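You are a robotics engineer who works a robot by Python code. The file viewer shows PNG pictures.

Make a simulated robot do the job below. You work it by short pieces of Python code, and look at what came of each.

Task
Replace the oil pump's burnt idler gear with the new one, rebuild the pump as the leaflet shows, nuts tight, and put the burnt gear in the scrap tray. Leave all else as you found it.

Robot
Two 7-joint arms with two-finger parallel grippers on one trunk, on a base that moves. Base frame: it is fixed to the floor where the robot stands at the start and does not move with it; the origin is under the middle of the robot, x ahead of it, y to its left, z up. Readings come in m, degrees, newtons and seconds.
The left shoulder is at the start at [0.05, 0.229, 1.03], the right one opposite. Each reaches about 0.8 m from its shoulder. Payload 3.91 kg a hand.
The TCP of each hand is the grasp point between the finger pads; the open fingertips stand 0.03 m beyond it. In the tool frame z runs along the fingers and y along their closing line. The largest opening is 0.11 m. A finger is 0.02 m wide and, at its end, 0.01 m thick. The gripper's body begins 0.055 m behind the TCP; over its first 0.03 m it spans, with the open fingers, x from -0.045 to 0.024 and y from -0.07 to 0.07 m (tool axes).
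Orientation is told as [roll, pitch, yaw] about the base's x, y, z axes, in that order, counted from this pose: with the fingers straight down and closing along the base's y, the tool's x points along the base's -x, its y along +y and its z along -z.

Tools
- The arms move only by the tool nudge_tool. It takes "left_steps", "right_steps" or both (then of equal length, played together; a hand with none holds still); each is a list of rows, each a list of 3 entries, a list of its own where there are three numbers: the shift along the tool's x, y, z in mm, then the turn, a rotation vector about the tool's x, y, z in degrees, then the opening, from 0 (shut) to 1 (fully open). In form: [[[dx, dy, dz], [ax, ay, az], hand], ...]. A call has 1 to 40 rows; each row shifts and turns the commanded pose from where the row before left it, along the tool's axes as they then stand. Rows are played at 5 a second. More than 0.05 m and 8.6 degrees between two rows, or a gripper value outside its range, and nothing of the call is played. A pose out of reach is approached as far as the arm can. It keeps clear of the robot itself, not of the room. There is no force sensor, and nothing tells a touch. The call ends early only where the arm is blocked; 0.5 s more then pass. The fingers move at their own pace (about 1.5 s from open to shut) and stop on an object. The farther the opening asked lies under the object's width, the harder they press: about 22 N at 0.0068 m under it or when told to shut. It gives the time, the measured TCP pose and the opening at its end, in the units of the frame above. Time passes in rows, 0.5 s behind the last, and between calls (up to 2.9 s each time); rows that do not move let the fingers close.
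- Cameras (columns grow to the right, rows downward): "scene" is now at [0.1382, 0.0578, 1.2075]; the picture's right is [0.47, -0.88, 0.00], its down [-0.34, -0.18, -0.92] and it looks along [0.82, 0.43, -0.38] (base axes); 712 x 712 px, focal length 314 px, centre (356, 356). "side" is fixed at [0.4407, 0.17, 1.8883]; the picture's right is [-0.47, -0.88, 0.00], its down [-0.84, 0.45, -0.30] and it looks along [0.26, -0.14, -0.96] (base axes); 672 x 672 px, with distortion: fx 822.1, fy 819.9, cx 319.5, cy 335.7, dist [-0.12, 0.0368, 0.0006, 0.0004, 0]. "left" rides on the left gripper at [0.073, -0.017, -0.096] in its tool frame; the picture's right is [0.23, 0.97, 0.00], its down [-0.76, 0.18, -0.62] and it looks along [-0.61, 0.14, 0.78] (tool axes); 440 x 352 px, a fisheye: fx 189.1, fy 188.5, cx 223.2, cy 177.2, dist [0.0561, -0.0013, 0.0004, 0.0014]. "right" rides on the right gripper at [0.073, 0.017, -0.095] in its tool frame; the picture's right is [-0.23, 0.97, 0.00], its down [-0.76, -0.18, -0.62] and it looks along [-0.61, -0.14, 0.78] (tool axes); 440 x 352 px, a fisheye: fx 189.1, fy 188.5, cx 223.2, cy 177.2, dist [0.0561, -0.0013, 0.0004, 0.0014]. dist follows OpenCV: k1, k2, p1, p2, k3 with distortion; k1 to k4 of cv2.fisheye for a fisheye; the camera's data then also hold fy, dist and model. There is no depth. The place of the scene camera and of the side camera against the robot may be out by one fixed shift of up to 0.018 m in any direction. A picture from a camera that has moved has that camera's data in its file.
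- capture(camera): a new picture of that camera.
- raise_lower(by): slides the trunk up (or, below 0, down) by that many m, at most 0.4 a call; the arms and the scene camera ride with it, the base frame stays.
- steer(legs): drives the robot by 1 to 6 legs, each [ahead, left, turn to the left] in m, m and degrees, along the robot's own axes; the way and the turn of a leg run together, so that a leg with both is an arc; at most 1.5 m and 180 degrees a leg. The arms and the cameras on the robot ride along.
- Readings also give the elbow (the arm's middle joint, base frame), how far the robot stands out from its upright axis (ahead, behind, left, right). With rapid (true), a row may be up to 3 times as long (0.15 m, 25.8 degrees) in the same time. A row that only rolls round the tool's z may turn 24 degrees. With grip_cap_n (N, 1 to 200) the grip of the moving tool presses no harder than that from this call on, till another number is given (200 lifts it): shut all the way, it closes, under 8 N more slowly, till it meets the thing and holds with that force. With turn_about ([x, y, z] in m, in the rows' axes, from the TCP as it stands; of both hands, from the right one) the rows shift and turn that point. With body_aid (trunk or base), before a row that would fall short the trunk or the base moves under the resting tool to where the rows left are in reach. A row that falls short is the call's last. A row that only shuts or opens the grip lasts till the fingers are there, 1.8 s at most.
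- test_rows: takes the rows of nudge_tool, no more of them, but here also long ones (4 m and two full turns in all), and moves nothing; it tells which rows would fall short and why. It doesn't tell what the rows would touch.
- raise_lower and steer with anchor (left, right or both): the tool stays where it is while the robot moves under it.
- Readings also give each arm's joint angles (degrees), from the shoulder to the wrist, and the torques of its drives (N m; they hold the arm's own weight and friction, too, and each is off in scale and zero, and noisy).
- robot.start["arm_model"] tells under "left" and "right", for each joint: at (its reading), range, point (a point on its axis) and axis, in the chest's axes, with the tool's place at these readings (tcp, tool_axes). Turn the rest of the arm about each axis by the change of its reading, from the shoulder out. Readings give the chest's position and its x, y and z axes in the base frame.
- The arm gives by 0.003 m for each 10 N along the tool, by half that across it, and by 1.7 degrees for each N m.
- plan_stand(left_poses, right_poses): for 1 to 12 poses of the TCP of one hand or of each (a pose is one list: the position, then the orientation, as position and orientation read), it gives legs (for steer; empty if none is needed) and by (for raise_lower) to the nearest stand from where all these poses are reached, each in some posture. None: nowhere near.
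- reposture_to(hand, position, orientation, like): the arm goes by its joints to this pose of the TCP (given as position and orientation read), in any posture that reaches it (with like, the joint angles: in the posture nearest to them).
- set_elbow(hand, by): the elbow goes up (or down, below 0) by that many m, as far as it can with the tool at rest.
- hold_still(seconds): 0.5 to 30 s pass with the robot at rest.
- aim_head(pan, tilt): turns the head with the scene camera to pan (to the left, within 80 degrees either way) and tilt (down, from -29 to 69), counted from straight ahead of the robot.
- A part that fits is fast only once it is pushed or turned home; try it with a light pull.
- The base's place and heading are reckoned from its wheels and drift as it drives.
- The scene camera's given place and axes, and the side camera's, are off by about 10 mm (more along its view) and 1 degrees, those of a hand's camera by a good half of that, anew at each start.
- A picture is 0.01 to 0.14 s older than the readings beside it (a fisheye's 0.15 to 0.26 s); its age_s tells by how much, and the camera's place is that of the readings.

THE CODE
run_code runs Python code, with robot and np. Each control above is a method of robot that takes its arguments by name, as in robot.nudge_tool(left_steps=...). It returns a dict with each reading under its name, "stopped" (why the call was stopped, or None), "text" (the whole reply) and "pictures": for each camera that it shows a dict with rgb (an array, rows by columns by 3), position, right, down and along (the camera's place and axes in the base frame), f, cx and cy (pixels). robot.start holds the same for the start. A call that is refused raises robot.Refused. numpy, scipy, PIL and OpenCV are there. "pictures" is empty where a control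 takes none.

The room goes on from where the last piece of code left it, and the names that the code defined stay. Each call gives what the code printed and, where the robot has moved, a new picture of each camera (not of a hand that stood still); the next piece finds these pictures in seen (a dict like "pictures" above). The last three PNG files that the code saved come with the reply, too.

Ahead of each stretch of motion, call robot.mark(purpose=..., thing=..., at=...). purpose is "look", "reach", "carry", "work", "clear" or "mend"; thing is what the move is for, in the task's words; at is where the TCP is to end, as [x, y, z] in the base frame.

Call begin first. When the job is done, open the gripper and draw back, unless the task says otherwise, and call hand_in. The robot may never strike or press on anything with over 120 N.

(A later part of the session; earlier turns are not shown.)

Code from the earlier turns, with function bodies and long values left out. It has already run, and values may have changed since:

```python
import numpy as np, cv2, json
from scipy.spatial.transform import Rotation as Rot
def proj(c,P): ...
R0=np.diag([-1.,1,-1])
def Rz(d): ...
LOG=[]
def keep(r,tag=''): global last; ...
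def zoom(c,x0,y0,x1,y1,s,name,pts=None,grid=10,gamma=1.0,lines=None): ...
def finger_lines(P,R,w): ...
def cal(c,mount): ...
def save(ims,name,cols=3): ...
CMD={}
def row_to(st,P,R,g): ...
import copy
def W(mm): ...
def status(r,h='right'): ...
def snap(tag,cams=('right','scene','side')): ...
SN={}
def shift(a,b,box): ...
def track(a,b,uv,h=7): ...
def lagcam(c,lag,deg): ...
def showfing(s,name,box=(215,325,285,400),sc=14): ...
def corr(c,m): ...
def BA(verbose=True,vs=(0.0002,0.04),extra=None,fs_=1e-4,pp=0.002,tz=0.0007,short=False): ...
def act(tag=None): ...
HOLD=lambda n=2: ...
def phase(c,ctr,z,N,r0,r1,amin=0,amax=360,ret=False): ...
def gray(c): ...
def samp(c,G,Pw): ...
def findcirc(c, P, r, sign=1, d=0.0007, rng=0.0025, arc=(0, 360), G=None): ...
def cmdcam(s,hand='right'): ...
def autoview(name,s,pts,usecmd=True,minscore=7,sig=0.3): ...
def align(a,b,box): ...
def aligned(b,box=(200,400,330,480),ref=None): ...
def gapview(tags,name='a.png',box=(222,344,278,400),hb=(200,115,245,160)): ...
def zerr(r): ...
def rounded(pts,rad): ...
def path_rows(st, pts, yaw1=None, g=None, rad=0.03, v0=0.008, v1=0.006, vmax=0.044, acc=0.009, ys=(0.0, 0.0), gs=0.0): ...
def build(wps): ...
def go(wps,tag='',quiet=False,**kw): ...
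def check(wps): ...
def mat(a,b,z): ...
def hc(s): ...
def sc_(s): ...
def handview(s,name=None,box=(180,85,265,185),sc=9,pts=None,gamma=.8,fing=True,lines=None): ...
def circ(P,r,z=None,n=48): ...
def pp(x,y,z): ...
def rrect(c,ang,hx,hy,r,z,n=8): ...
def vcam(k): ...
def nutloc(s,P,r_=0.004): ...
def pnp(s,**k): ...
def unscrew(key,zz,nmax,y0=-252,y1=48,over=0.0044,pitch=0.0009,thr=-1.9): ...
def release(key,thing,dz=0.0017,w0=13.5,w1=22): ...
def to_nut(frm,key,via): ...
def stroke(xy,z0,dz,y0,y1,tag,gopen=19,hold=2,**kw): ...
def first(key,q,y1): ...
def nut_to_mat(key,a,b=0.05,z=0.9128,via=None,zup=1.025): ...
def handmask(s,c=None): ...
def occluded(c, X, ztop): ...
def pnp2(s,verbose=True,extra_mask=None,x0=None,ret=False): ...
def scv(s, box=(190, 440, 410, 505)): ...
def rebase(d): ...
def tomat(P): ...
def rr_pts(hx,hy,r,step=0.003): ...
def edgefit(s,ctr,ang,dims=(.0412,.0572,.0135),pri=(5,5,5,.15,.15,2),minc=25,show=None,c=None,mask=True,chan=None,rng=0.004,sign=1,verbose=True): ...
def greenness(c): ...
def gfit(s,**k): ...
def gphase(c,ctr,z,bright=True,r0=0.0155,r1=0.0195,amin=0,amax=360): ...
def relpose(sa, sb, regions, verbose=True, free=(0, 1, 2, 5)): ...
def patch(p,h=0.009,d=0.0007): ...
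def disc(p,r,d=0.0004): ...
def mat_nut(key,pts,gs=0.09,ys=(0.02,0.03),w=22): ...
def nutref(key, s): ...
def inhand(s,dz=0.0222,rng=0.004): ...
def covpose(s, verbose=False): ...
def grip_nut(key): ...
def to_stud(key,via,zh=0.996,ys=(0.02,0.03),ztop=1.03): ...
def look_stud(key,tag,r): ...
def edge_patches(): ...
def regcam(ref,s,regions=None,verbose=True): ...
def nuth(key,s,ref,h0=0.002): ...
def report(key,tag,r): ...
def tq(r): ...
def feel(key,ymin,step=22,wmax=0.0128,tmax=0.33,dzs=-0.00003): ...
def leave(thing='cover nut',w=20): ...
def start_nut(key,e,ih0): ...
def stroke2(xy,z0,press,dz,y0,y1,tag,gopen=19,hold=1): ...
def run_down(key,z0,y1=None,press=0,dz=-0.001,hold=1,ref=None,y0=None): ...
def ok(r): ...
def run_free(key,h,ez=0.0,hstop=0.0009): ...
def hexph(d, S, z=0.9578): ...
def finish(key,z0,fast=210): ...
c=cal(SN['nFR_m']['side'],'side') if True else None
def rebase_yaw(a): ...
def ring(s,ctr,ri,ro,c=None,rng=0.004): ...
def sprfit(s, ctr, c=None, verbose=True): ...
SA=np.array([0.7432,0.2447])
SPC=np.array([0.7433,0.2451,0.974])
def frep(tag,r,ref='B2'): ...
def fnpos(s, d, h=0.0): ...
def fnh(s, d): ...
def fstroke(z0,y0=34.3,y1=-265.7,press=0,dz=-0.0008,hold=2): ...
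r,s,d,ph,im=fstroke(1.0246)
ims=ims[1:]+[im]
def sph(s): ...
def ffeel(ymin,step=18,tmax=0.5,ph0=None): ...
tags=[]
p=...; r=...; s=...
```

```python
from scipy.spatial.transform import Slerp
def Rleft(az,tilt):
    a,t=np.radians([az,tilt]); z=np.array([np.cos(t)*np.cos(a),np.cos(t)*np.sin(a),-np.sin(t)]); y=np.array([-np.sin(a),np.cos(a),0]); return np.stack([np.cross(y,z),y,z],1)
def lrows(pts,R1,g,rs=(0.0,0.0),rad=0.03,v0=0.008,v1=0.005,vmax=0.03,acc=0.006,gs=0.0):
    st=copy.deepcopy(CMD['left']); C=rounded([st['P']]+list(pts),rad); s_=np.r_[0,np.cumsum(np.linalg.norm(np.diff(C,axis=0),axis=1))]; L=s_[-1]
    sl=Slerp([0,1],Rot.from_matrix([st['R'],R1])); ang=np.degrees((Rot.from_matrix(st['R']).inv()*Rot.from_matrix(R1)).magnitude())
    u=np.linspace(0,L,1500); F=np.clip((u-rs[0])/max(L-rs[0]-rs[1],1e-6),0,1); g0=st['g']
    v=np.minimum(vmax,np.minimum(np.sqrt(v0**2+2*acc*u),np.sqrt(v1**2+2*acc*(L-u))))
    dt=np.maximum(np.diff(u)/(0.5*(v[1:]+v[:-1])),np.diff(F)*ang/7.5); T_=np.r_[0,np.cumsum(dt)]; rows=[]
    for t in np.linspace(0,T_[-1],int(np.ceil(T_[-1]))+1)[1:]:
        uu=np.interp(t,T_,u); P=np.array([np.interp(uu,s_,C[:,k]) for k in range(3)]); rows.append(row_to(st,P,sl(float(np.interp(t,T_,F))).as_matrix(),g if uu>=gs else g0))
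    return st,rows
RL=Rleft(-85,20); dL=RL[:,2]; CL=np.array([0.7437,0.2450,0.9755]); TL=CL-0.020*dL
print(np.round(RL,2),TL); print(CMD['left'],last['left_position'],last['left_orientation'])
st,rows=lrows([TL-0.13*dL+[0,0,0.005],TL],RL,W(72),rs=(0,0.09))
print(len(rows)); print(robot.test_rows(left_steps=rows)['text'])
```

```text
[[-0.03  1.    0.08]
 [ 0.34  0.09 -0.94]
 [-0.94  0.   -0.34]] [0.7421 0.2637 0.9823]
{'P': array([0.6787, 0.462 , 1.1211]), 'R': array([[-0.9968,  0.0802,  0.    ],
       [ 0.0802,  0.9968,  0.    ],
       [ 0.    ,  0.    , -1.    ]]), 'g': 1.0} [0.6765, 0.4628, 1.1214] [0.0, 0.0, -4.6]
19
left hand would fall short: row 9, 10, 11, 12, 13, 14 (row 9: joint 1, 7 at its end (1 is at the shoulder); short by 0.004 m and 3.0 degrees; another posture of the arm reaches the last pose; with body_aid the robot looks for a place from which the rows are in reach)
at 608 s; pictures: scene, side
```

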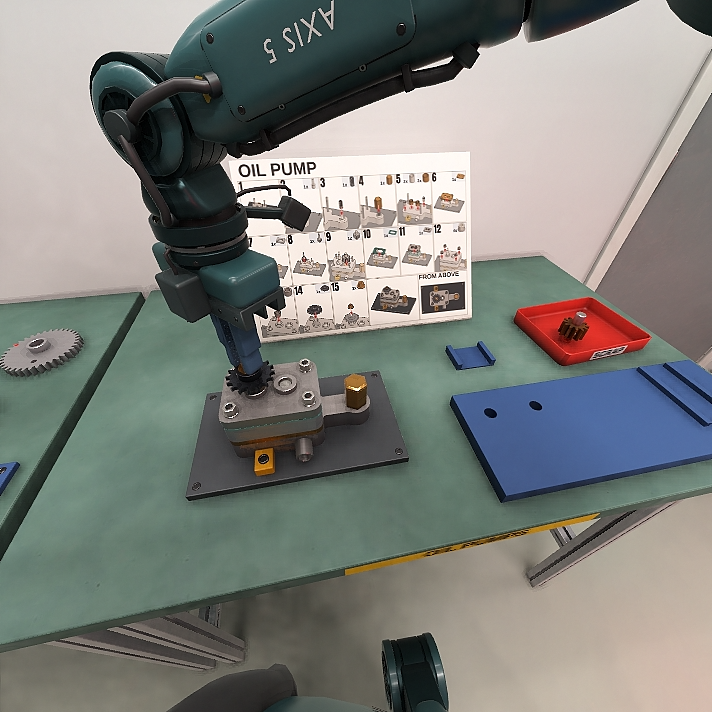

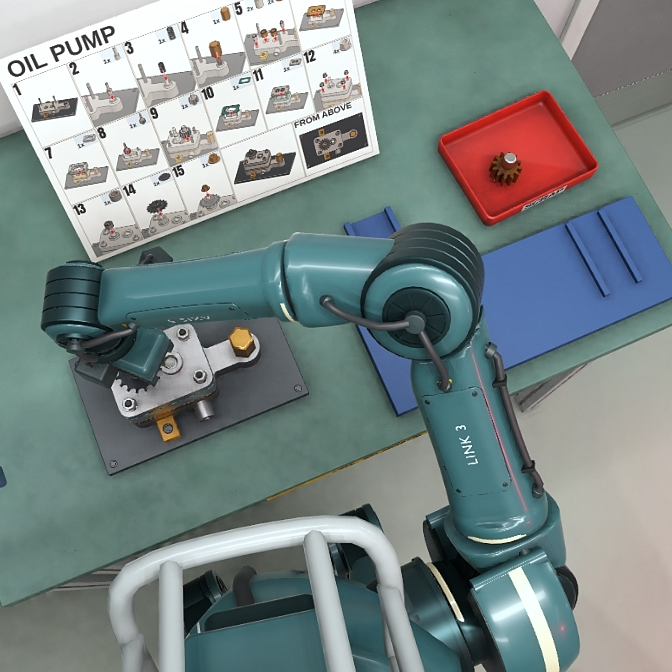

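```python
AM=robot.start['arm_model']['left']
LO,HI=np.array(AM['range']).T
def fkl(q,r=None):
    r=r or last; pts=np.array(AM['point']+[AM['tcp']],float); ax=np.array(AM['axis'],float); R=np.array(AM['tool_axes'],float).T
    for i in range(7):
        Q=Rot.from_rotvec(ax[i]/np.linalg.norm(ax[i])*np.radians(q[i]-AM['at'][i])).as_matrix(); pts[i+1:]=pts[i]+(pts[i+1:]-pts[i])@Q.T; ax[i+1:]=ax[i+1:]@Q.T; R=Q@R
    C=np.array(r['chest axes']).T; return np.array(r['chest position'])+pts@C.T,ax@C.T,C@R
def track(rows,q0,P,R):
    q=np.array(q0,float); out=[]
    for row in rows:
        P=P+R@np.array(row[0])/1000; R=R@Rot.from_rotvec(np.radians(row[1])).as_matrix()
        for it in range(25):
            p,a,Rq=fkl(q); e=np.r_[P-p[-1],0.2*Rot.from_matrix(R@Rq.T).as_rotvec()]
            J=np.vstack([np.cross(a,p[-1]-p[:7]).T,0.2*a.T]); Jp=J.T@np.linalg.inv(J@J.T+1e-5*np.eye(6)); m=(q-(LO+HI)/2)/((HI-LO)/2)
            dq=Jp@e+(np.eye(7)-Jp@J)@(-0.02*m**5); q=np.clip(q+np.degrees(np.clip(dq,-.1,.1)),LO,HI)
        out.append((q.copy(),fkl(q)[0],np.linalg.norm(e)))
    return out
q0=last['left_joint angles']; print(fkl(q0)[0][[3,5,7]])
for up in (0,1):
  for az in (-55,-70,-85):
    for tilt in (20,30):
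        R1=Rleft(az,tilt)
        if up: R1=R1@np.diag([-1,-1,1])
        d1=R1[:,2]; T1=CL-0.02*d1; st,rows=lrows([T1-0.11*d1+[0,0,0.005],T1],R1,W(72),rs=(0,0.07))
        o=track(rows,q0,CMD['left']['P'],CMD['left']['R']); mg=min(min((q-LO).min(),(HI-q).min()) for q,_,_ in o)
        print('up',up,az,tilt,len(rows),'margin %.0f'%mg,'err %.3f'%max(e for _,_,e in o),np.round(o[-1][0]),'elbow',np.round(o[-1][1][3],2),'wrist',np.round(o[-1][1][5],2),'|',robot.test_rows(left_steps=rows)['text'][:110].replace('\n',' '))
```

```text
[[0.4754 0.686  1.3065]
 [0.677  0.4629 1.3118]
 [0.6769 0.4629 1.1218]]
up 0 -55 20 16 margin 0 err 0.071 [ -66.  127.   62.  139. -164.   32.  -89.] elbow [0.59 0.69 1.17] wrist [0.63 0.41 1.09] | left hand would fall short: row 7, 8, 9, 10, 11, 12 (row 7: joint 4 at its end (1 is at the shoulder); short b
up 0 -55 30 15 margin 0 err 0.021 [ -63.  133.   56.  136. -154.   30.  -98.] elbow [0.61 0.67 1.19] wrist [0.64 0.39 1.08] | left hand would fall short: row 8, 9, 10, 11 (row 8: joint 4 at its end (1 is at the shoulder); short by 0.007
up 0 -70 20 17 margin 0 err 0.105 [ -66.  124.   61.  130. -164.    7. -106.] elbow [0.58 0.71 1.17] wrist [0.68 0.43 1.09] | left hand would fall short: row 16, 17 (row 16: joint 1, 5 at its end (1 is at the shoulder); short by 0.012 m
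up 0 -70 30 16 margin 0 err 0.035 [ -59.  131.   51.  129. -124.    8. -137.] elbow [0.6  0.68 1.2 ] wrist [0.68 0.42 1.08] | left hand would fall short: row 12 (row 12: joint 1, 7 at its end (1 is at the shoulder); short by 0.013 m and
up 0 -85 20 18 margin 0 err 0.266 [ -66.  114.   96.  134.  -53.   21. -172.] elbow [0.54 0.73 1.16] wrist [0.63 0.46 1.23] | left hand would fall short: row 9, 10, 11, 12, 13, 14 (row 9: joint 1, 7 at its end (1 is at the shoulder); sh
up 0 -85 30 18 margin 0 err 0.189 [ -66.  121.   86.  125.  -60.   28. -172.] elbow [0.57 0.71 1.17] wrist [0.68 0.44 1.21] | left hand would fall short: row 10, 11, 12, 13, 14 (row 10: joint 1, 7 at its end (1 is at the shoulder); shor
up 1 -55 20 23 margin 0 err 0.032 [-53. 141.  37. 138. -21. -35. -51.] elbow [0.61 0.64 1.23] wrist [0.63 0.41 1.05] | left hand would fall short: row 17, 18, 19 (row 17: joint 4 at its end (1 is at the shoulder); short by 0.009 
up 1 -55 30 23 margin 0 err 0.007 [-45. 146.  36. 136.  -4. -26. -56.] elbow [0.6  0.62 1.28] wrist [0.64 0.39 1.08] | left hand would fall short: row 18, 19 (row 18: joint 4 at its end (1 is at the shoulder); short by 0.004 m an
up 1 -70 20 22 margin 0 err 0.013 [-66. 127.  53. 130. -21.  -7. -68.] elbow [0.59 0.7  1.17] wrist [0.68 0.43 1.06] | every row is in reach
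up 1 -70 30 21 margin 10 err 0.000 [-50. 137.  40. 129. -21.  -5. -55.] elbow [0.6  0.66 1.24] wrist [0.68 0.42 1.08] | every row is in reach
up 1 -85 20 20 margin 2 err 0.000 [ -64.  131.   48.  119.   23.   18. -115.] elbow [0.6  0.68 1.18] wrist [0.73 0.44 1.05] | every row is in reach
up 1 -85 30 20 margin 10 err 0.000 [-56. 135.  45. 119.  -0.  16. -86.] elbow [0.6  0.66 1.22] wrist [0.73 0.43 1.08] | every row is in reach
at 608 s; pictures: scene, side
```

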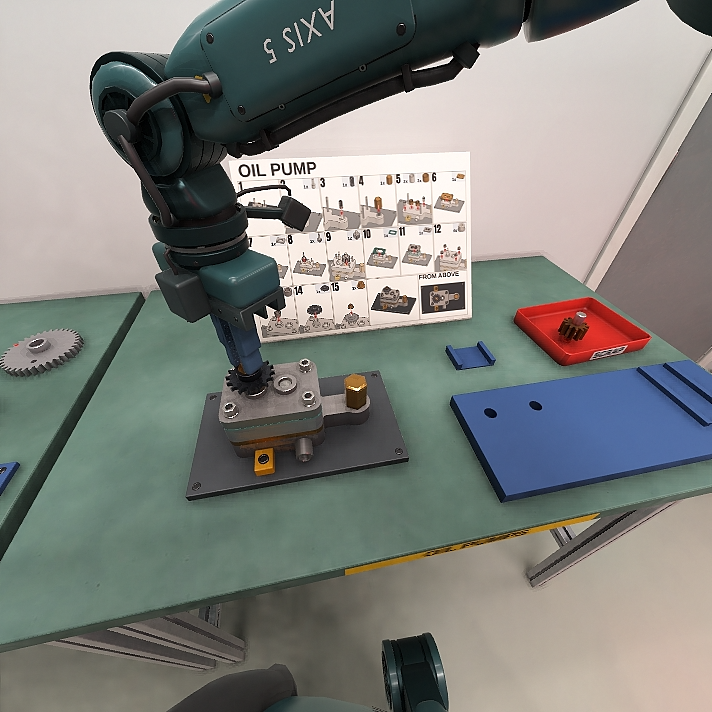

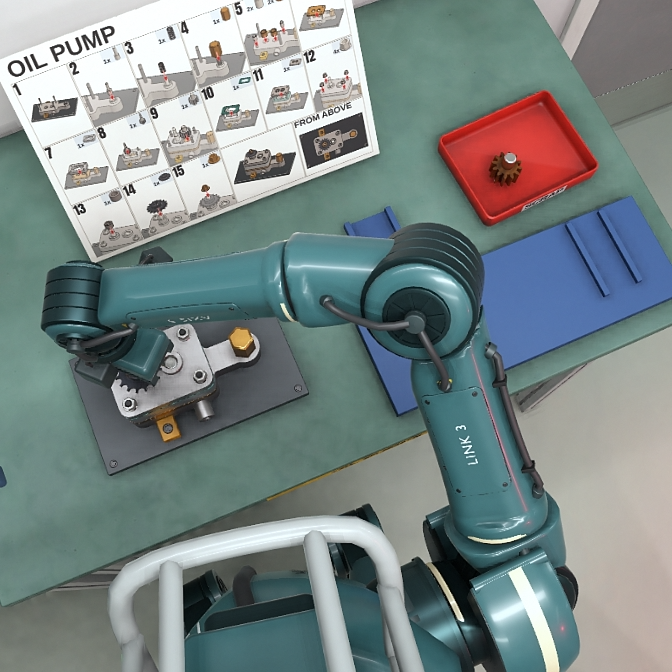

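```python
def lrows2(pts,Rup,roll,g,rs=(0.0,0.0),rad=0.03,v0=0.008,v1=0.005,vmax=0.03,acc=0.006,gs=0.0,rev=False):
    st=copy.deepcopy(CMD['left']); C=rounded([st['P']]+list(pts),rad); s_=np.r_[0,np.cumsum(np.linalg.norm(np.diff(C,axis=0),axis=1))]; L=s_[-1]
    Ra=st['R']@Rz(roll) if rev else st['R']
    sl=Slerp([0,1],Rot.from_matrix([Ra,Rup])); Rf=(lambda f:sl(f).as_matrix()@Rz(-roll*(1-f))) if rev else (lambda f:sl(f).as_matrix()@Rz(roll*f))
    u=np.linspace(0,L,600); F=np.clip((u-rs[0])/max(L-rs[0]-rs[1],1e-6),0,1); g0=st['g']; Rs=Rot.from_matrix([Rf(f) for f in F]); da=np.degrees((Rs[:-1].inv()*Rs[1:]).magnitude())
    v=np.minimum(vmax,np.minimum(np.sqrt(v0**2+2*acc*u),np.sqrt(v1**2+2*acc*(L-u))))
    dt=np.maximum(np.diff(u)/(0.5*(v[1:]+v[:-1])),da/8.4); T_=np.r_[0,np.cumsum(dt)]; rows=[]
    for t in np.linspace(0,T_[-1],int(np.ceil(T_[-1]))+1)[1:]:
        uu=np.interp(t,T_,u); P=np.array([np.interp(uu,s_,C[:,k]) for k in range(3)]); rows.append(row_to(st,P,Rf(float(np.interp(t,T_,F))),g if uu>=gs else g0))
    return st,rows
for az in (-85,-95):
  for tilt in (20,25):
    for roll in (180,-180):
        R1=Rleft(az,tilt)@np.diag([-1,-1,1]); d1=R1[:,2]; T1=CL-0.02*d1; st,rows=lrows2([T1-0.11*d1+[0,0,0.005],T1-0.045*d1],R1,roll,W(72),rs=(0,0.035))
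        o=track(rows,q0,CMD['left']['P'],CMD['left']['R']); mg=min(min((q-LO).min(),(HI-q).min()) for q,_,_ in o)
        print(az,tilt,roll,len(rows),'margin %.0f'%mg,'err %.3f'%max(e for _,_,e in o),np.round(o[-1][0]),'elbow',np.round(o[-1][1][3],2),'wrist',np.round(o[-1][1][5],2),'|',robot.test_rows(left_steps=rows)['text'][:110].replace('\n',' ') if len(rows)<=40 else '')
```

```text
-85 20 180 18 margin 0 err 0.262 [ -66.  108.   93.  131.  -35.   28. -172.] elbow [0.51 0.75 1.15] wrist [0.65 0.5  1.23] | left hand would fall short: row 8, 9, 10, 11, 12, 13, 14, 15 (row 8: joint 1, 7 at its end (1 is at the should
-85 20 -180 36 margin 15 err 0.000 [-49. 129.  32. 121.  32.  27.  57.] elbow [0.57 0.69 1.22] wrist [0.72 0.48 1.06] | every row is in reach
-85 25 180 17 margin 0 err 0.224 [ -66.  110.   92.  128.  -43.   31. -172.] elbow [0.53 0.75 1.15] wrist [0.66 0.49 1.23] | left hand would fall short: row 8, 9, 10, 11, 12, 13, 14 (row 8: joint 1, 7 at its end (1 is at the shoulder);
-85 25 -180 36 margin 14 err 0.000 [-46. 131.  33. 121.  22.  24.  70.] elbow [0.57 0.69 1.23] wrist [0.72 0.48 1.08] | every row is in reach
-95 20 180 19 margin 0 err 0.310 [ -66.  109.  103.  127.  -22.   40. -172.] elbow [0.52 0.75 1.15] wrist [0.64 0.5  1.28] | left hand would fall short: row 8, 9, 10, 11, 12, 13, 14, 15, 16 (row 8: joint 1, 7 at its end (1 is at the sh
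-95 20 -180 35 margin 12 err 0.000 [-52. 135.  32. 111.  26.  41.  61.] elbow [0.59 0.67 1.23] wrist [0.76 0.48 1.06] | every row is in reach
-95 25 180 18 margin 0 err 0.264 [ -66.  112.   97.  124.  -34.   40. -172.] elbow [0.53 0.74 1.16] wrist [0.66 0.49 1.26] | left hand would fall short: row 8, 9, 10, 11, 12, 13, 14, 15 (row 8: joint 1, 7 at its end (1 is at the should
-95 25 -180 35 margin 12 err 0.000 [-50. 135.  34. 112.  18.  38.  70.] elbow [0.59 0.67 1.23] wrist [0.76 0.48 1.08] | every row is in reach
at 608 s; pictures: scene, side
```

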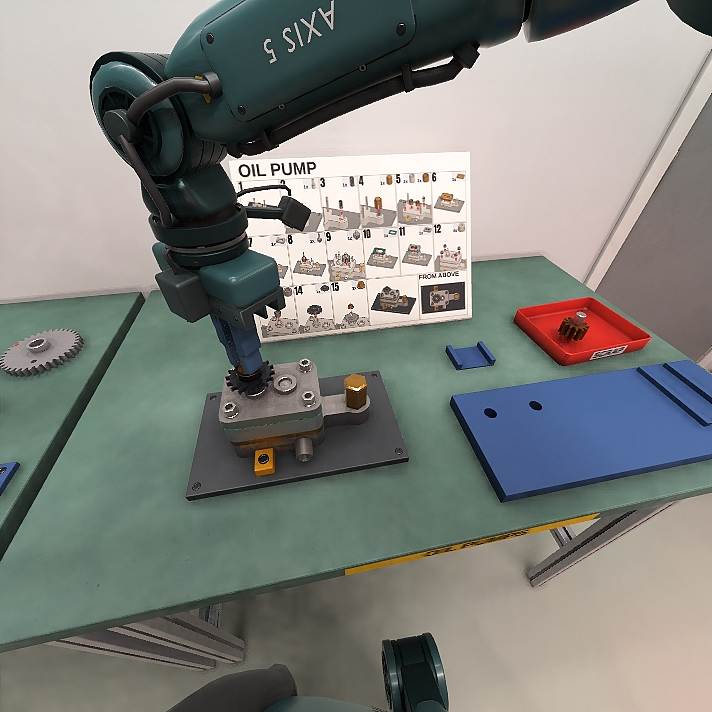

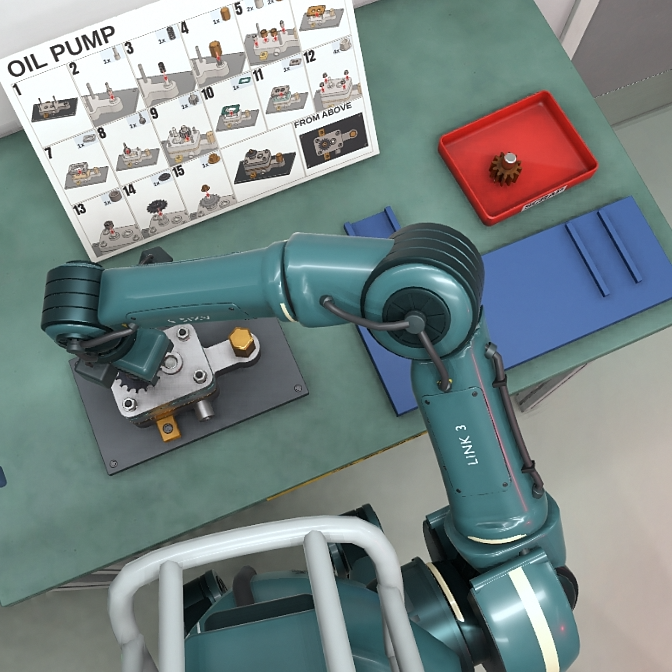

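```python
CMD['left']['P']=np.array(last['left_position'])-[0.001,0,-0.0007]
RU=Rleft(-85,20)@np.diag([-1,-1,1]); dL=RU[:,2]; TL=CL-0.02*dL
st,rows=lrows2([TL-0.11*dL+[0,0,0.005],TL-0.045*dL],RU,-180,W(72),rs=(0,0.035),gs=0.02)
P,R=CMD['left']['P'].copy(),CMD['left']['R'].copy(); worst=[9,9,9]
HP=np.array([[x,y,z] for x in(-.045,.024) for y in(-.07,.07) for z in(-.055,-.085)]+[[.073+a,-.017+b,-.096+c] for a in(-.02,.025) for b in(-.022,.022) for c in(-.022,.022)]+[[x,y,.03] for x in(-.01,.01) for y in(-.046,-.036,.036,.046)])
for row in rows:
    P=P+R@np.array(row[0])/1000; R=R@Rot.from_rotvec(np.radians(row[1])).as_matrix(); X=P+HP@R.T; rad=np.hypot(X[:,0]-0.7435,X[:,1]-0.245)
    worst[0]=min(worst[0],np.hypot(np.clip(rad-0.085,0,None),np.clip(1.077-X[:,2],0,None)).min()); worst[1]=min(worst[1],(rad-0.03).min()); worst[2]=min(worst[2],X[:,2].min())
print('clear of right body %.3f, of sprocket %.3f, lowest %.3f'%tuple(worst),len(rows))
assert worst[0]>0.02 and worst[1]>0.012 and worst[2]>0.92
def lgo(st,rows,tag,**kw):
    r=robot.nudge_tool(left_steps=rows,**kw); CMD['left']=st; keep(r,tag); LOG[-1][1]['cmd']=copy.deepcopy(CMD); status(r,'left'); status(r); return r
robot.mark(purpose='reach',thing='sprocket (left hand steadies it)',at=list(TL))
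r=lgo(st,rows+[[[0,0,0],[0,0,0],rows[-1][2]]]*2,'T1'); s=snap('T1',('left','right','scene','side'))
FL=lambda w:finger_lines(CMD['left']['P'],CMD['left']['R'],w)
c=scv(s); zoom(c,130,300,320,450,6,'a.png',lines=[proj(c,l) for l in FL(r['left_gripper_width'])])
c=cal(s['side'],'side'); zoom(c,20,310,200,450,6,'b.png',lines=[proj(c,l) for l in FL(r['left_gripper_width'])])
```

```text
clear of right body 0.018, of sprocket 0.016, lowest 0.931 36
Traceback (most recent call last):
  File "code162", line 10, in <module>
    assert worst[0]>0.02 and worst[1]>0.012 and worst[2]>0.92
           ^^^^^^^^^^^^^^^^^^^^^^^^^^^^^^^^^^^^^^^^^^^^^^^^^^
AssertionError
at 608 s; pictures: none, as the robot has not moved
```

```python
st,rows=lrows2([TL-0.135*dL+[0,0,0.003],TL-0.045*dL],RU,-180,W(72),rs=(0,0.065),gs=0.02,vmax=0.035,acc=0.008,v1=0.007)
def clear(rows):
    P,R=CMD['left']['P'].copy(),CMD['left']['R'].copy(); worst=[9,9,9]
    for row in rows:
        P=P+R@np.array(row[0])/1000; R=R@Rot.from_rotvec(np.radians(row[1])).as_matrix(); X=P+HP@R.T; rad=np.hypot(X[:,0]-0.7435,X[:,1]-0.245)
        worst[0]=min(worst[0],np.hypot(np.clip(rad-0.085,0,None),np.clip(1.077-X[:,2],0,None)).min()); worst[1]=min(worst[1],(rad-0.03).min()); worst[2]=min(worst[2],X[:,2].min())
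    print('clear of right body %.3f, of sprocket %.3f, lowest %.3f'%tuple(worst),len(rows)); return worst
worst=clear(rows); txt=robot.test_rows(left_steps=rows)['text']; print(txt[:200])
assert worst[0]>0.025 and worst[1]>0.012 and worst[2]>0.92 and len(rows)<=40 and 'every row' in txt
def lgo(st,rows,tag,**kw):
    r=robot.nudge_tool(left_steps=rows,**kw); CMD['left']=st; keep(r,tag); LOG[-1][1]['cmd']=copy.deepcopy(CMD); status(r,'left'); status(r); return r
robot.mark(purpose='reach',thing='sprocket (left hand steadies it)',at=list(TL))
r=lgo(st,rows+[[[0,0,0],[0,0,0],rows[-1][2]]]*min(2,40-len(rows)),'T1'); s=snap('T1',('left','right','scene','side'))
FL=lambda w:finger_lines(CMD['left']['P'],CMD['left']['R'],w)
c=scv(s); zoom(c,130,300,320,450,6,'a.png',lines=[proj(c,l) for l in FL(r['left_gripper_width'])])
c=cal(s['side'],'side'); zoom(c,20,310,200,450,6,'b.png',lines=[proj(c,l) for l in FL(r['left_gripper_width'])])
```

```text
clear of right body 0.022, of sprocket 0.016, lowest 0.931 37
every row is in reach
Traceback (most recent call last):
  File "code163", line 9, in <module>
    assert worst[0]>0.025 and worst[1]>0.012 and worst[2]>0.92 and len(rows)<=40 and 'every row' in txt
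           ^^^^^^^^^^^^^^^^^^^^^^^^^^^^^^^^^^^^^^^^^^^^^^^^^^^^^^^^^^^^^^^^^^^^^^^^^^^^^^^^^^^^^^^^^^^^
AssertionError
at 608 s; pictures: scene, side
```

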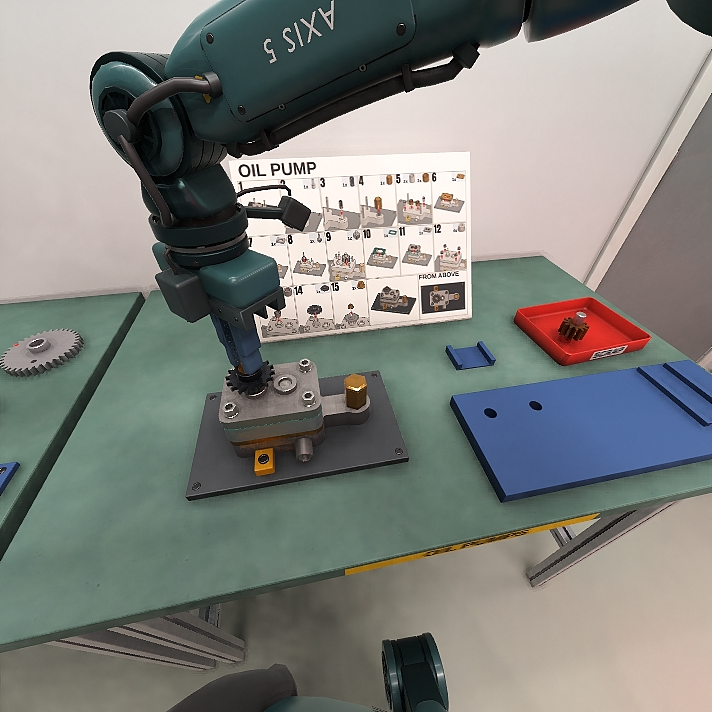

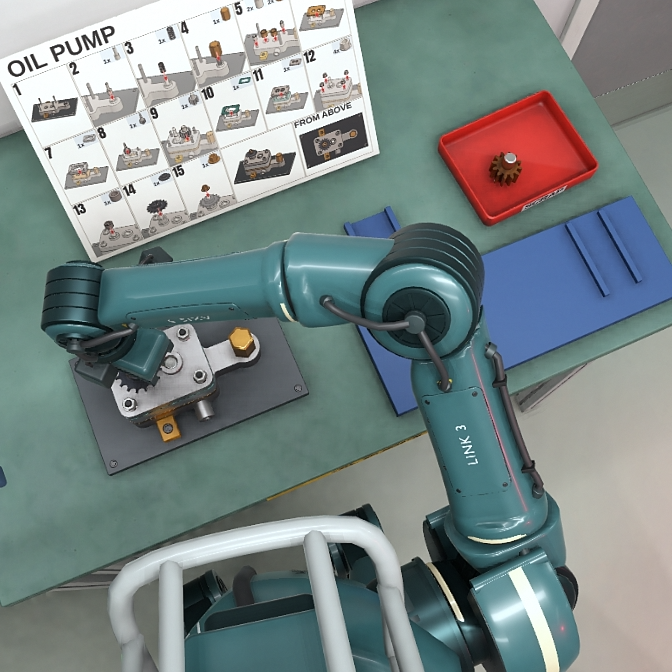

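```python
aL=np.array([dL[0],dL[1],0]); aL/=np.linalg.norm(aL); aL[2]=-0.16
st,rows=lrows2([TL-0.125*aL+[0,0,0.008],TL-0.045*aL],RU,-180,W(72),rs=(0,0.058),gs=0.02,vmax=0.035,acc=0.008,v1=0.007)
HP=np.vstack([HP,[[-.045,0,-.055],[-.045,0,-.085]]])
worst=clear(rows); txt=robot.test_rows(left_steps=rows)['text']; print(txt[:200])
assert worst[0]>0.02 and worst[1]>0.012 and worst[2]>0.915 and len(rows)<=40 and 'every row' in txt
def lgo(st,rows,tag,**kw):
    r=robot.nudge_tool(left_steps=rows,**kw); CMD['left']=st; keep(r,tag); LOG[-1][1]['cmd']=copy.deepcopy(CMD); status(r,'left'); status(r); return r
robot.mark(purpose='reach',thing='sprocket',at=list(TL))
r=lgo(st,rows+[[[0,0,0],[0,0,0],rows[-1][2]]]*min(2,40-len(rows)),'T1'); s=snap('T1',('left','right','scene','side'))
FL=lambda w:finger_lines(CMD['left']['P'],CMD['left']['R'],w)
c=scv(s); zoom(c,130,300,320,450,6,'a.png',lines=[proj(c,l) for l in FL(r['left_gripper_width'])])
c=cal(s['side'],'side'); zoom(c,20,310,200,450,6,'b.png',lines=[proj(c,l) for l in FL(r['left_gripper_width'])])
```

```text
clear of right body 0.030, of sprocket 0.018, lowest 0.923 37
every row is in reach
t616.3 l P[0.7395 0.3065 0.9875] err_mm[ 1.4 -2.1 -2. ] err_deg[0.4 0.1 0. ] w71.9 q[-46 136  24 120  46  31  45]
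t616.3 r P[0.7438 0.2459 1.0208] err_mm[ 0.6  1.2 -2.6] err_deg[0.2 0.3 0.4] w12.1 q[ 132    2 -121   87  -44   71  112]
at 616 s; pictures: scene, left, side, a.png, b.png
```

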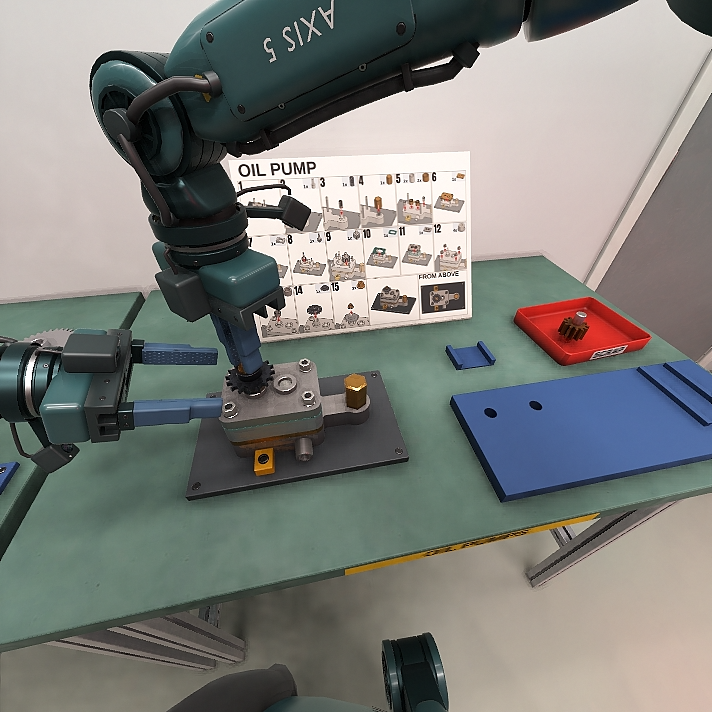

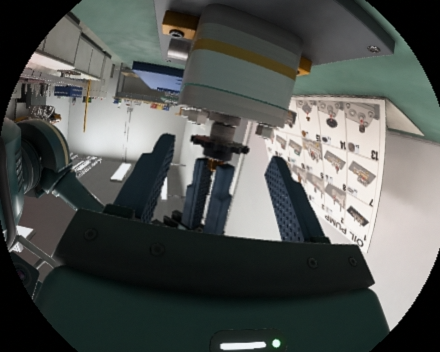

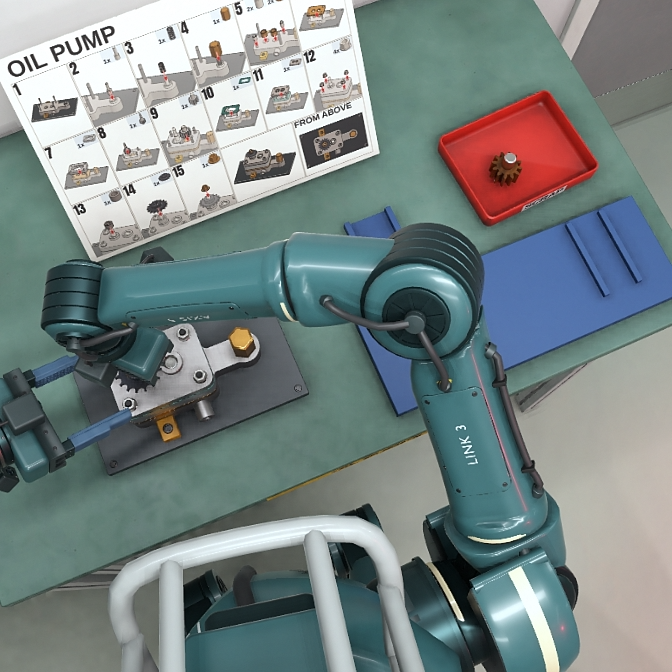

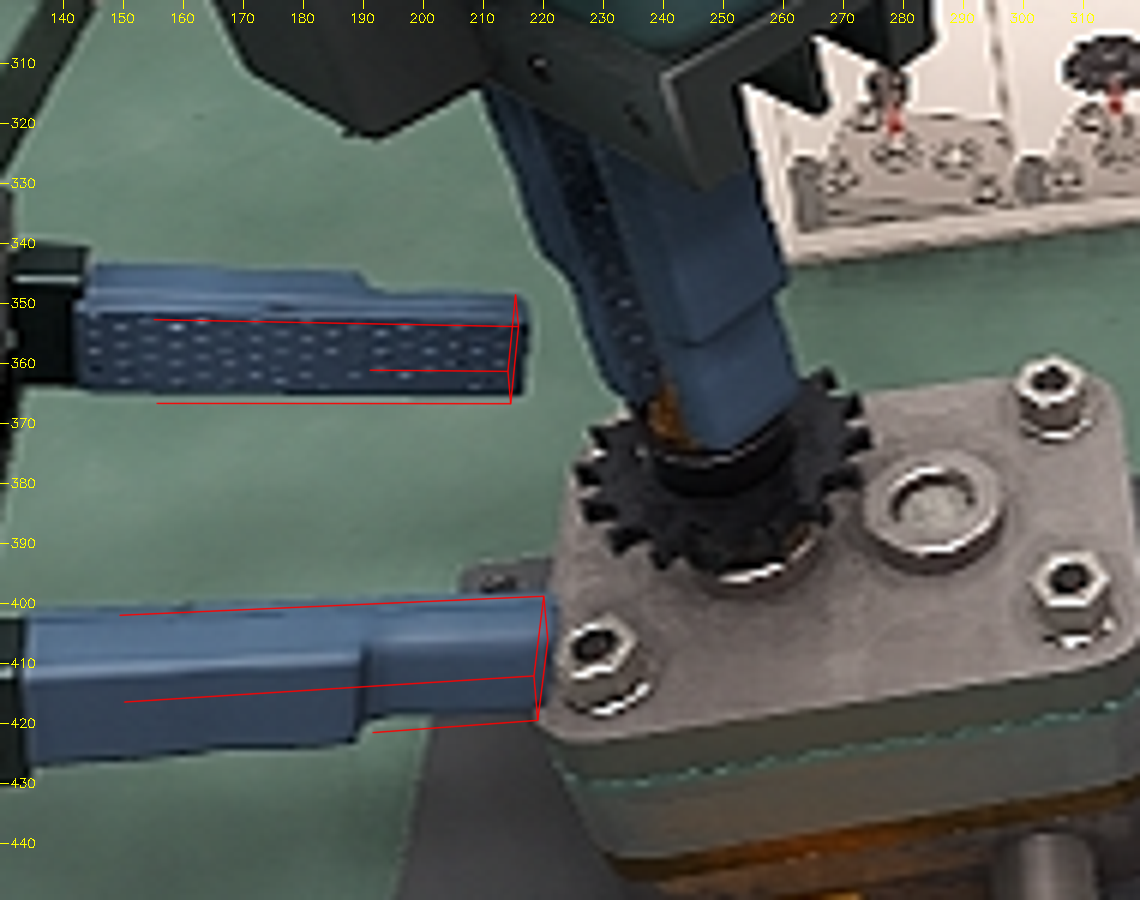

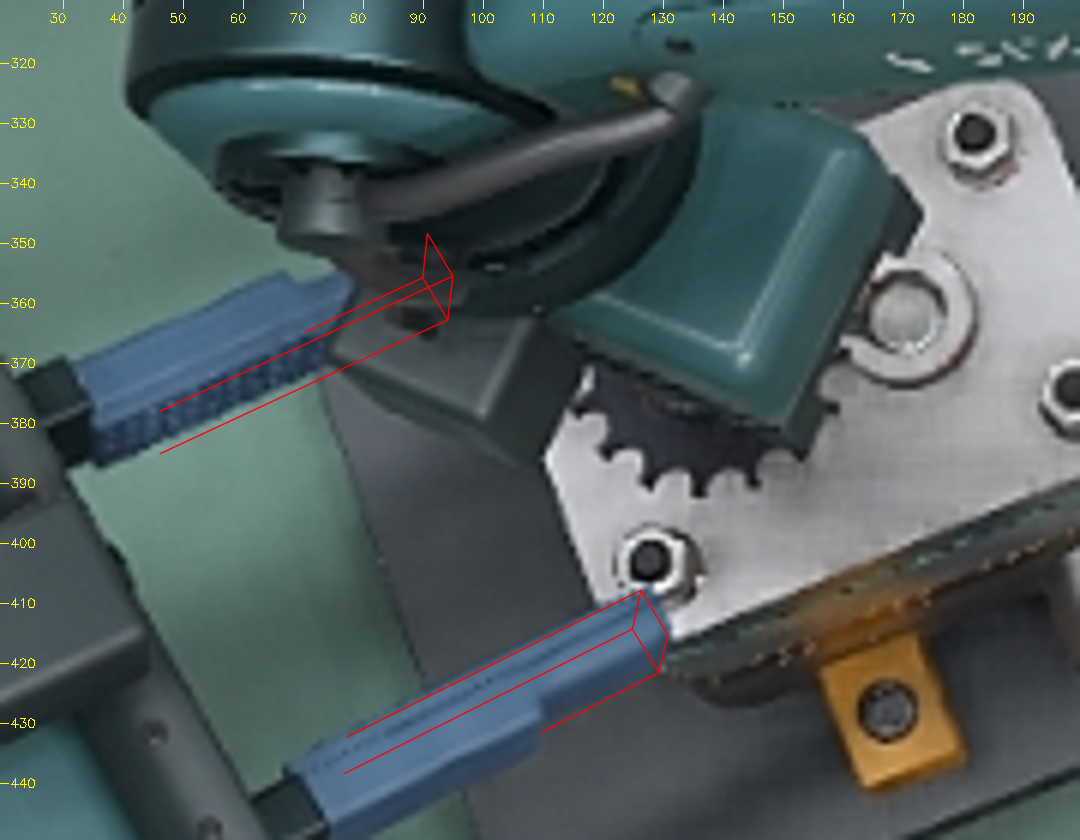

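```python
CMD['left']['P']=CMD['left']['P']+[0.0008,-0.0015,-0.001]
RL=CMD['left']['R'].copy()
st,rows=lrows([TL],RL,W(68),v0=0.006,v1=0.004,vmax=0.015); rows.append([[0,0,0],[0,0,0],0.0]); st['g']=0
clear(rows[:-1]); txt=robot.test_rows(left_steps=rows)['text']; print(txt[:200]); assert 'every row' in txt
r=lgo(st,rows,'T2'); s=snap('T2',('left','right','scene','side')); print(r['left_joint torques'],r['right_joint torques'],r["right joints allow a turn about the tool's z of"])
c=scv(s); zoom(c,150,300,320,450,6,'a.png',gamma=0.8)
zoom(s['left'],130,80,310,230,6,'b.png',gamma=0.7)
zoom(s['right'],150,70,300,200,6,'c.png',gamma=0.7)
```

```text
clear of right body 0.023, of sprocket 0.006, lowest 0.916 5
every row is in reach
t618.7 l P[0.7416 0.2639 0.9819] err_mm[-0.5  0.2 -0.4] err_deg[-0.1  0.2 -0.1] w53.8 q[-54 139  34 119  52  25  41]
t618.7 r P[0.7438 0.2459 1.0208] err_mm[ 0.6  1.2 -2.6] err_deg[0.2 0.3 0.3] w12.1 q[ 132    2 -121   87  -44   71  112]
Traceback (most recent call last):
  File "code165", line 5, in <module>
    r=lgo(st,rows,'T2'); s=snap('T2',('left','right','scene','side')); print(r['left_joint torques'],r['right_joint torques'],r["right joints allow a turn about the tool's z of"])
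                                                                                                                              ~^^^^^^^^^^^^^^^^^^^^^^^^^^^^^^^^^^^^^^^^^^^^^^^^^^^
KeyError: "right joints allow a turn about the tool's z of"
at 619 s; pictures: scene, left, side
```

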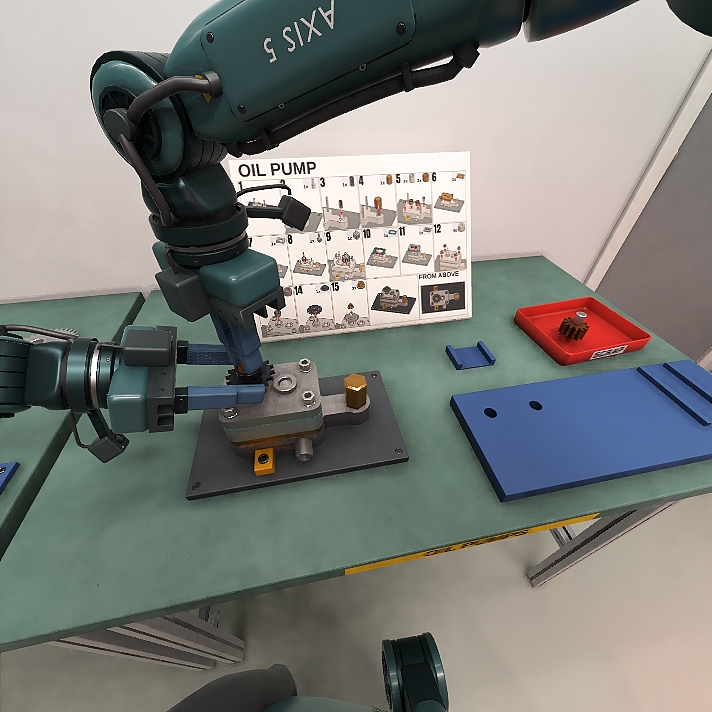

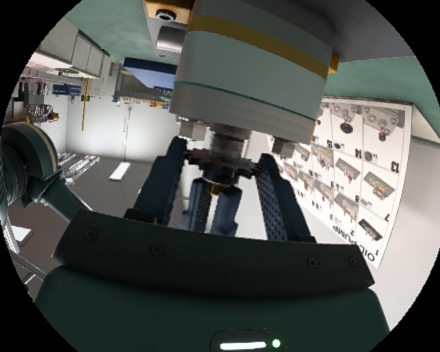

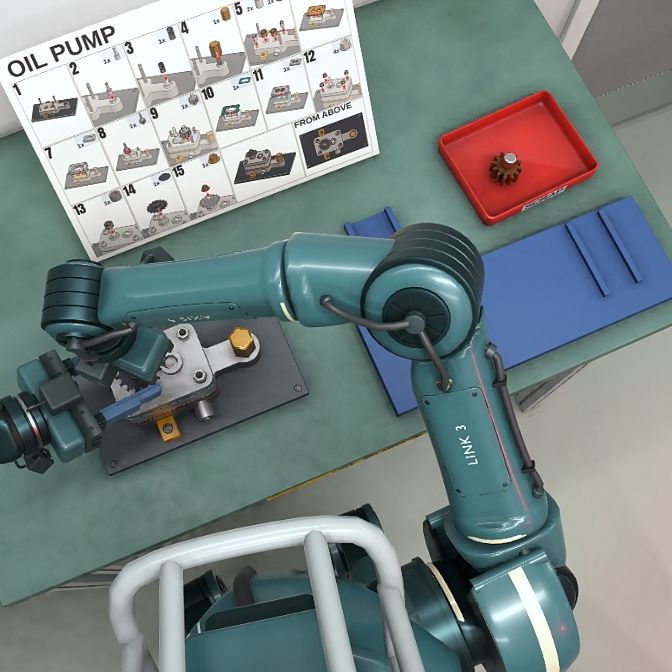

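```python
robot.mark(purpose='work',thing='flange nut',at=[*SA,1.022])
def scph(s): return phase(cal(s['side'],'side'),SPC,0.975,16,0.021,0.025,150,215)
def ffeel2(ymin,step=15):
    tags=[]
    while CMD['right']['yaw']-step>=ymin:
        st=CMD['right']; r=go([dict(yaw=st['yaw']-step,n=1)],'fn_g',quiet=True); t='fn_g%d'%len([k for k in SN if k.startswith('fn_g')]); s=snap(t,('left','right','scene','side')); tags.append(t)
        print('   %s yaw %.0f err %.1f w%.1f tq %.2f'%(t,CMD['right']['yaw'],tq(r),r['right_gripper_width']*1000,r['right_joint torques'][6]),'left w%.1f'%(r['left_gripper_width']*1000),r["right joints allow a turn about the tool's z of"],r['stopped'] or '')
        if r['stopped'] or r['right_gripper_width']>0.0128 or r["right joints allow a turn about the tool's z of"][0]<step+3: break
    return r,tags
check([dict(yaw=-292,rmax=15)])
r,tags=ffeel2(-300)
save([zoom(SN[k]['right'],185,95,260,170,4.7,None,gamma=0.7) for k in ['T2']+tags],'a.png',4)
save([zoom(SN[k]['scene'],215,345,290,415,4.7,None,gamma=0.6) for k in ['T2']+tags],'b.png',4)
```

```text
6 rows every row is in reach
   fn_g0 yaw -247 err 0.5 w12.2 tq 0.12 left w53.8 [70.0, -310.0] 
   fn_g1 yaw -262 err 0.4 w12.1 tq 0.17 left w53.8 [50.0, -330.0] 
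   fn_g2 yaw -277 err 0.4 w12.2 tq 0.21 left w53.8 [40.0, -340.0] 
   fn_g3 yaw -292 err 0.5 w12.2 tq 0.25 left w53.8 [20.0, -360.0]
at 621 s; pictures: scene, right, side, a.png, b.png
```

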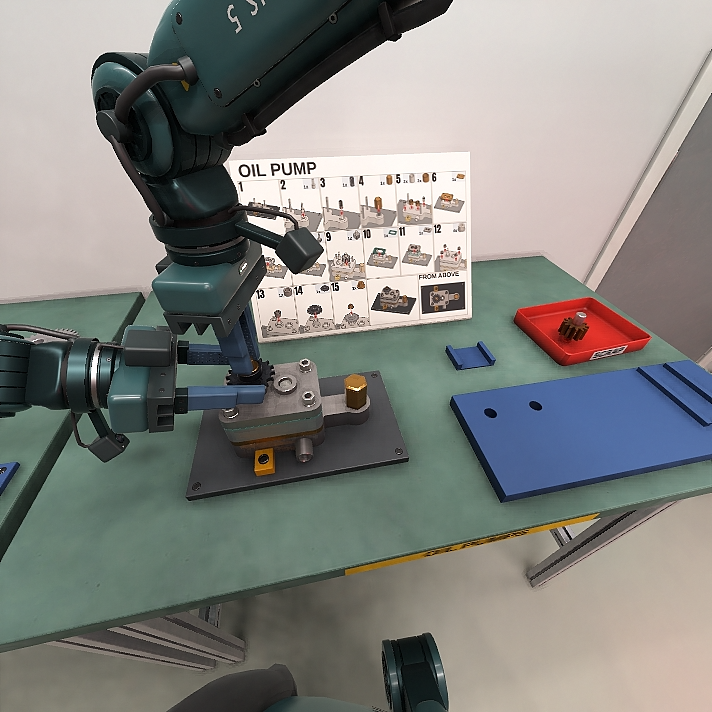

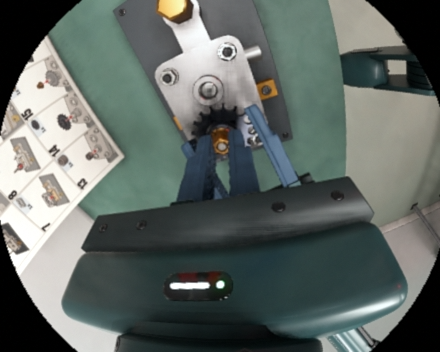

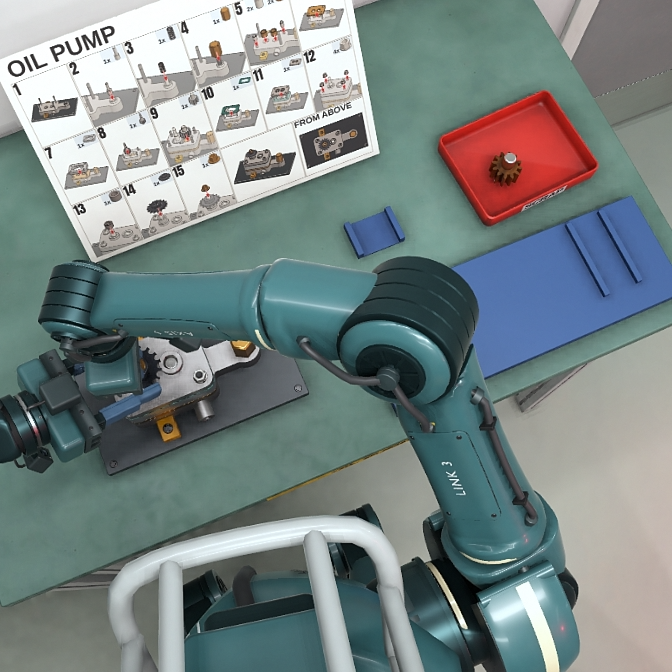

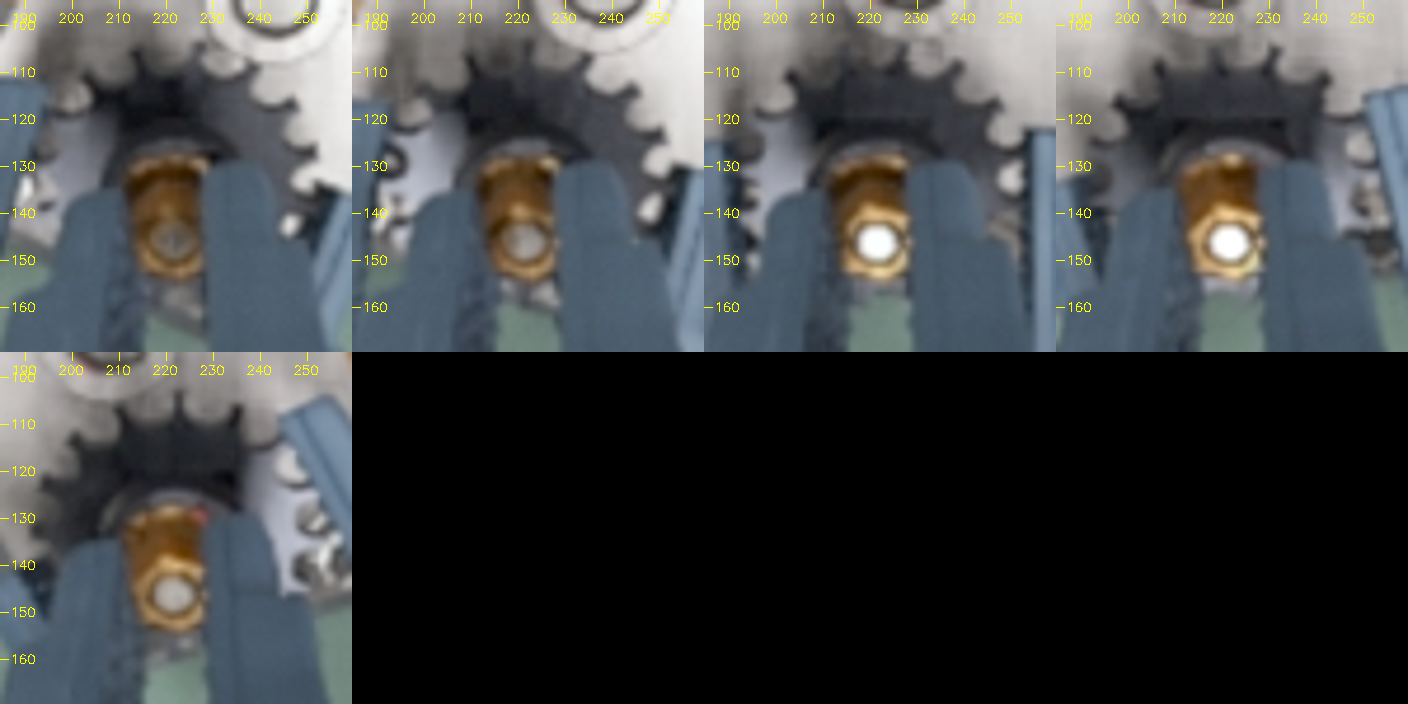

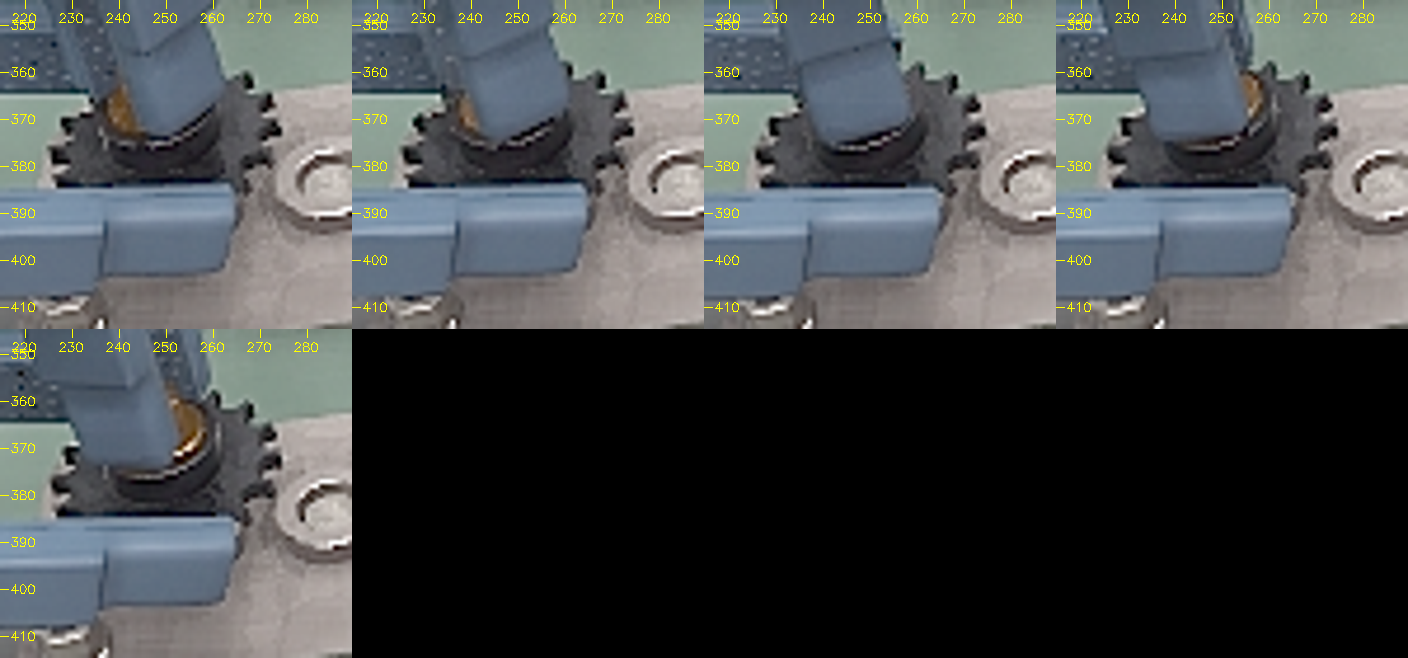

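```python
r,tags=ffeel2(-307,step=14)
save([zoom(SN[k]['right'],195,115,250,165,9,None,gamma=0.7) for k in ['fn_g3']+tags],'a.png',2)
```

```text
fn_g4 yaw -306 err 0.6 w12.3 tq 0.33 left w53.8 [10.0, -360.0]
at 621 s; pictures: scene, right, side, a.png
```

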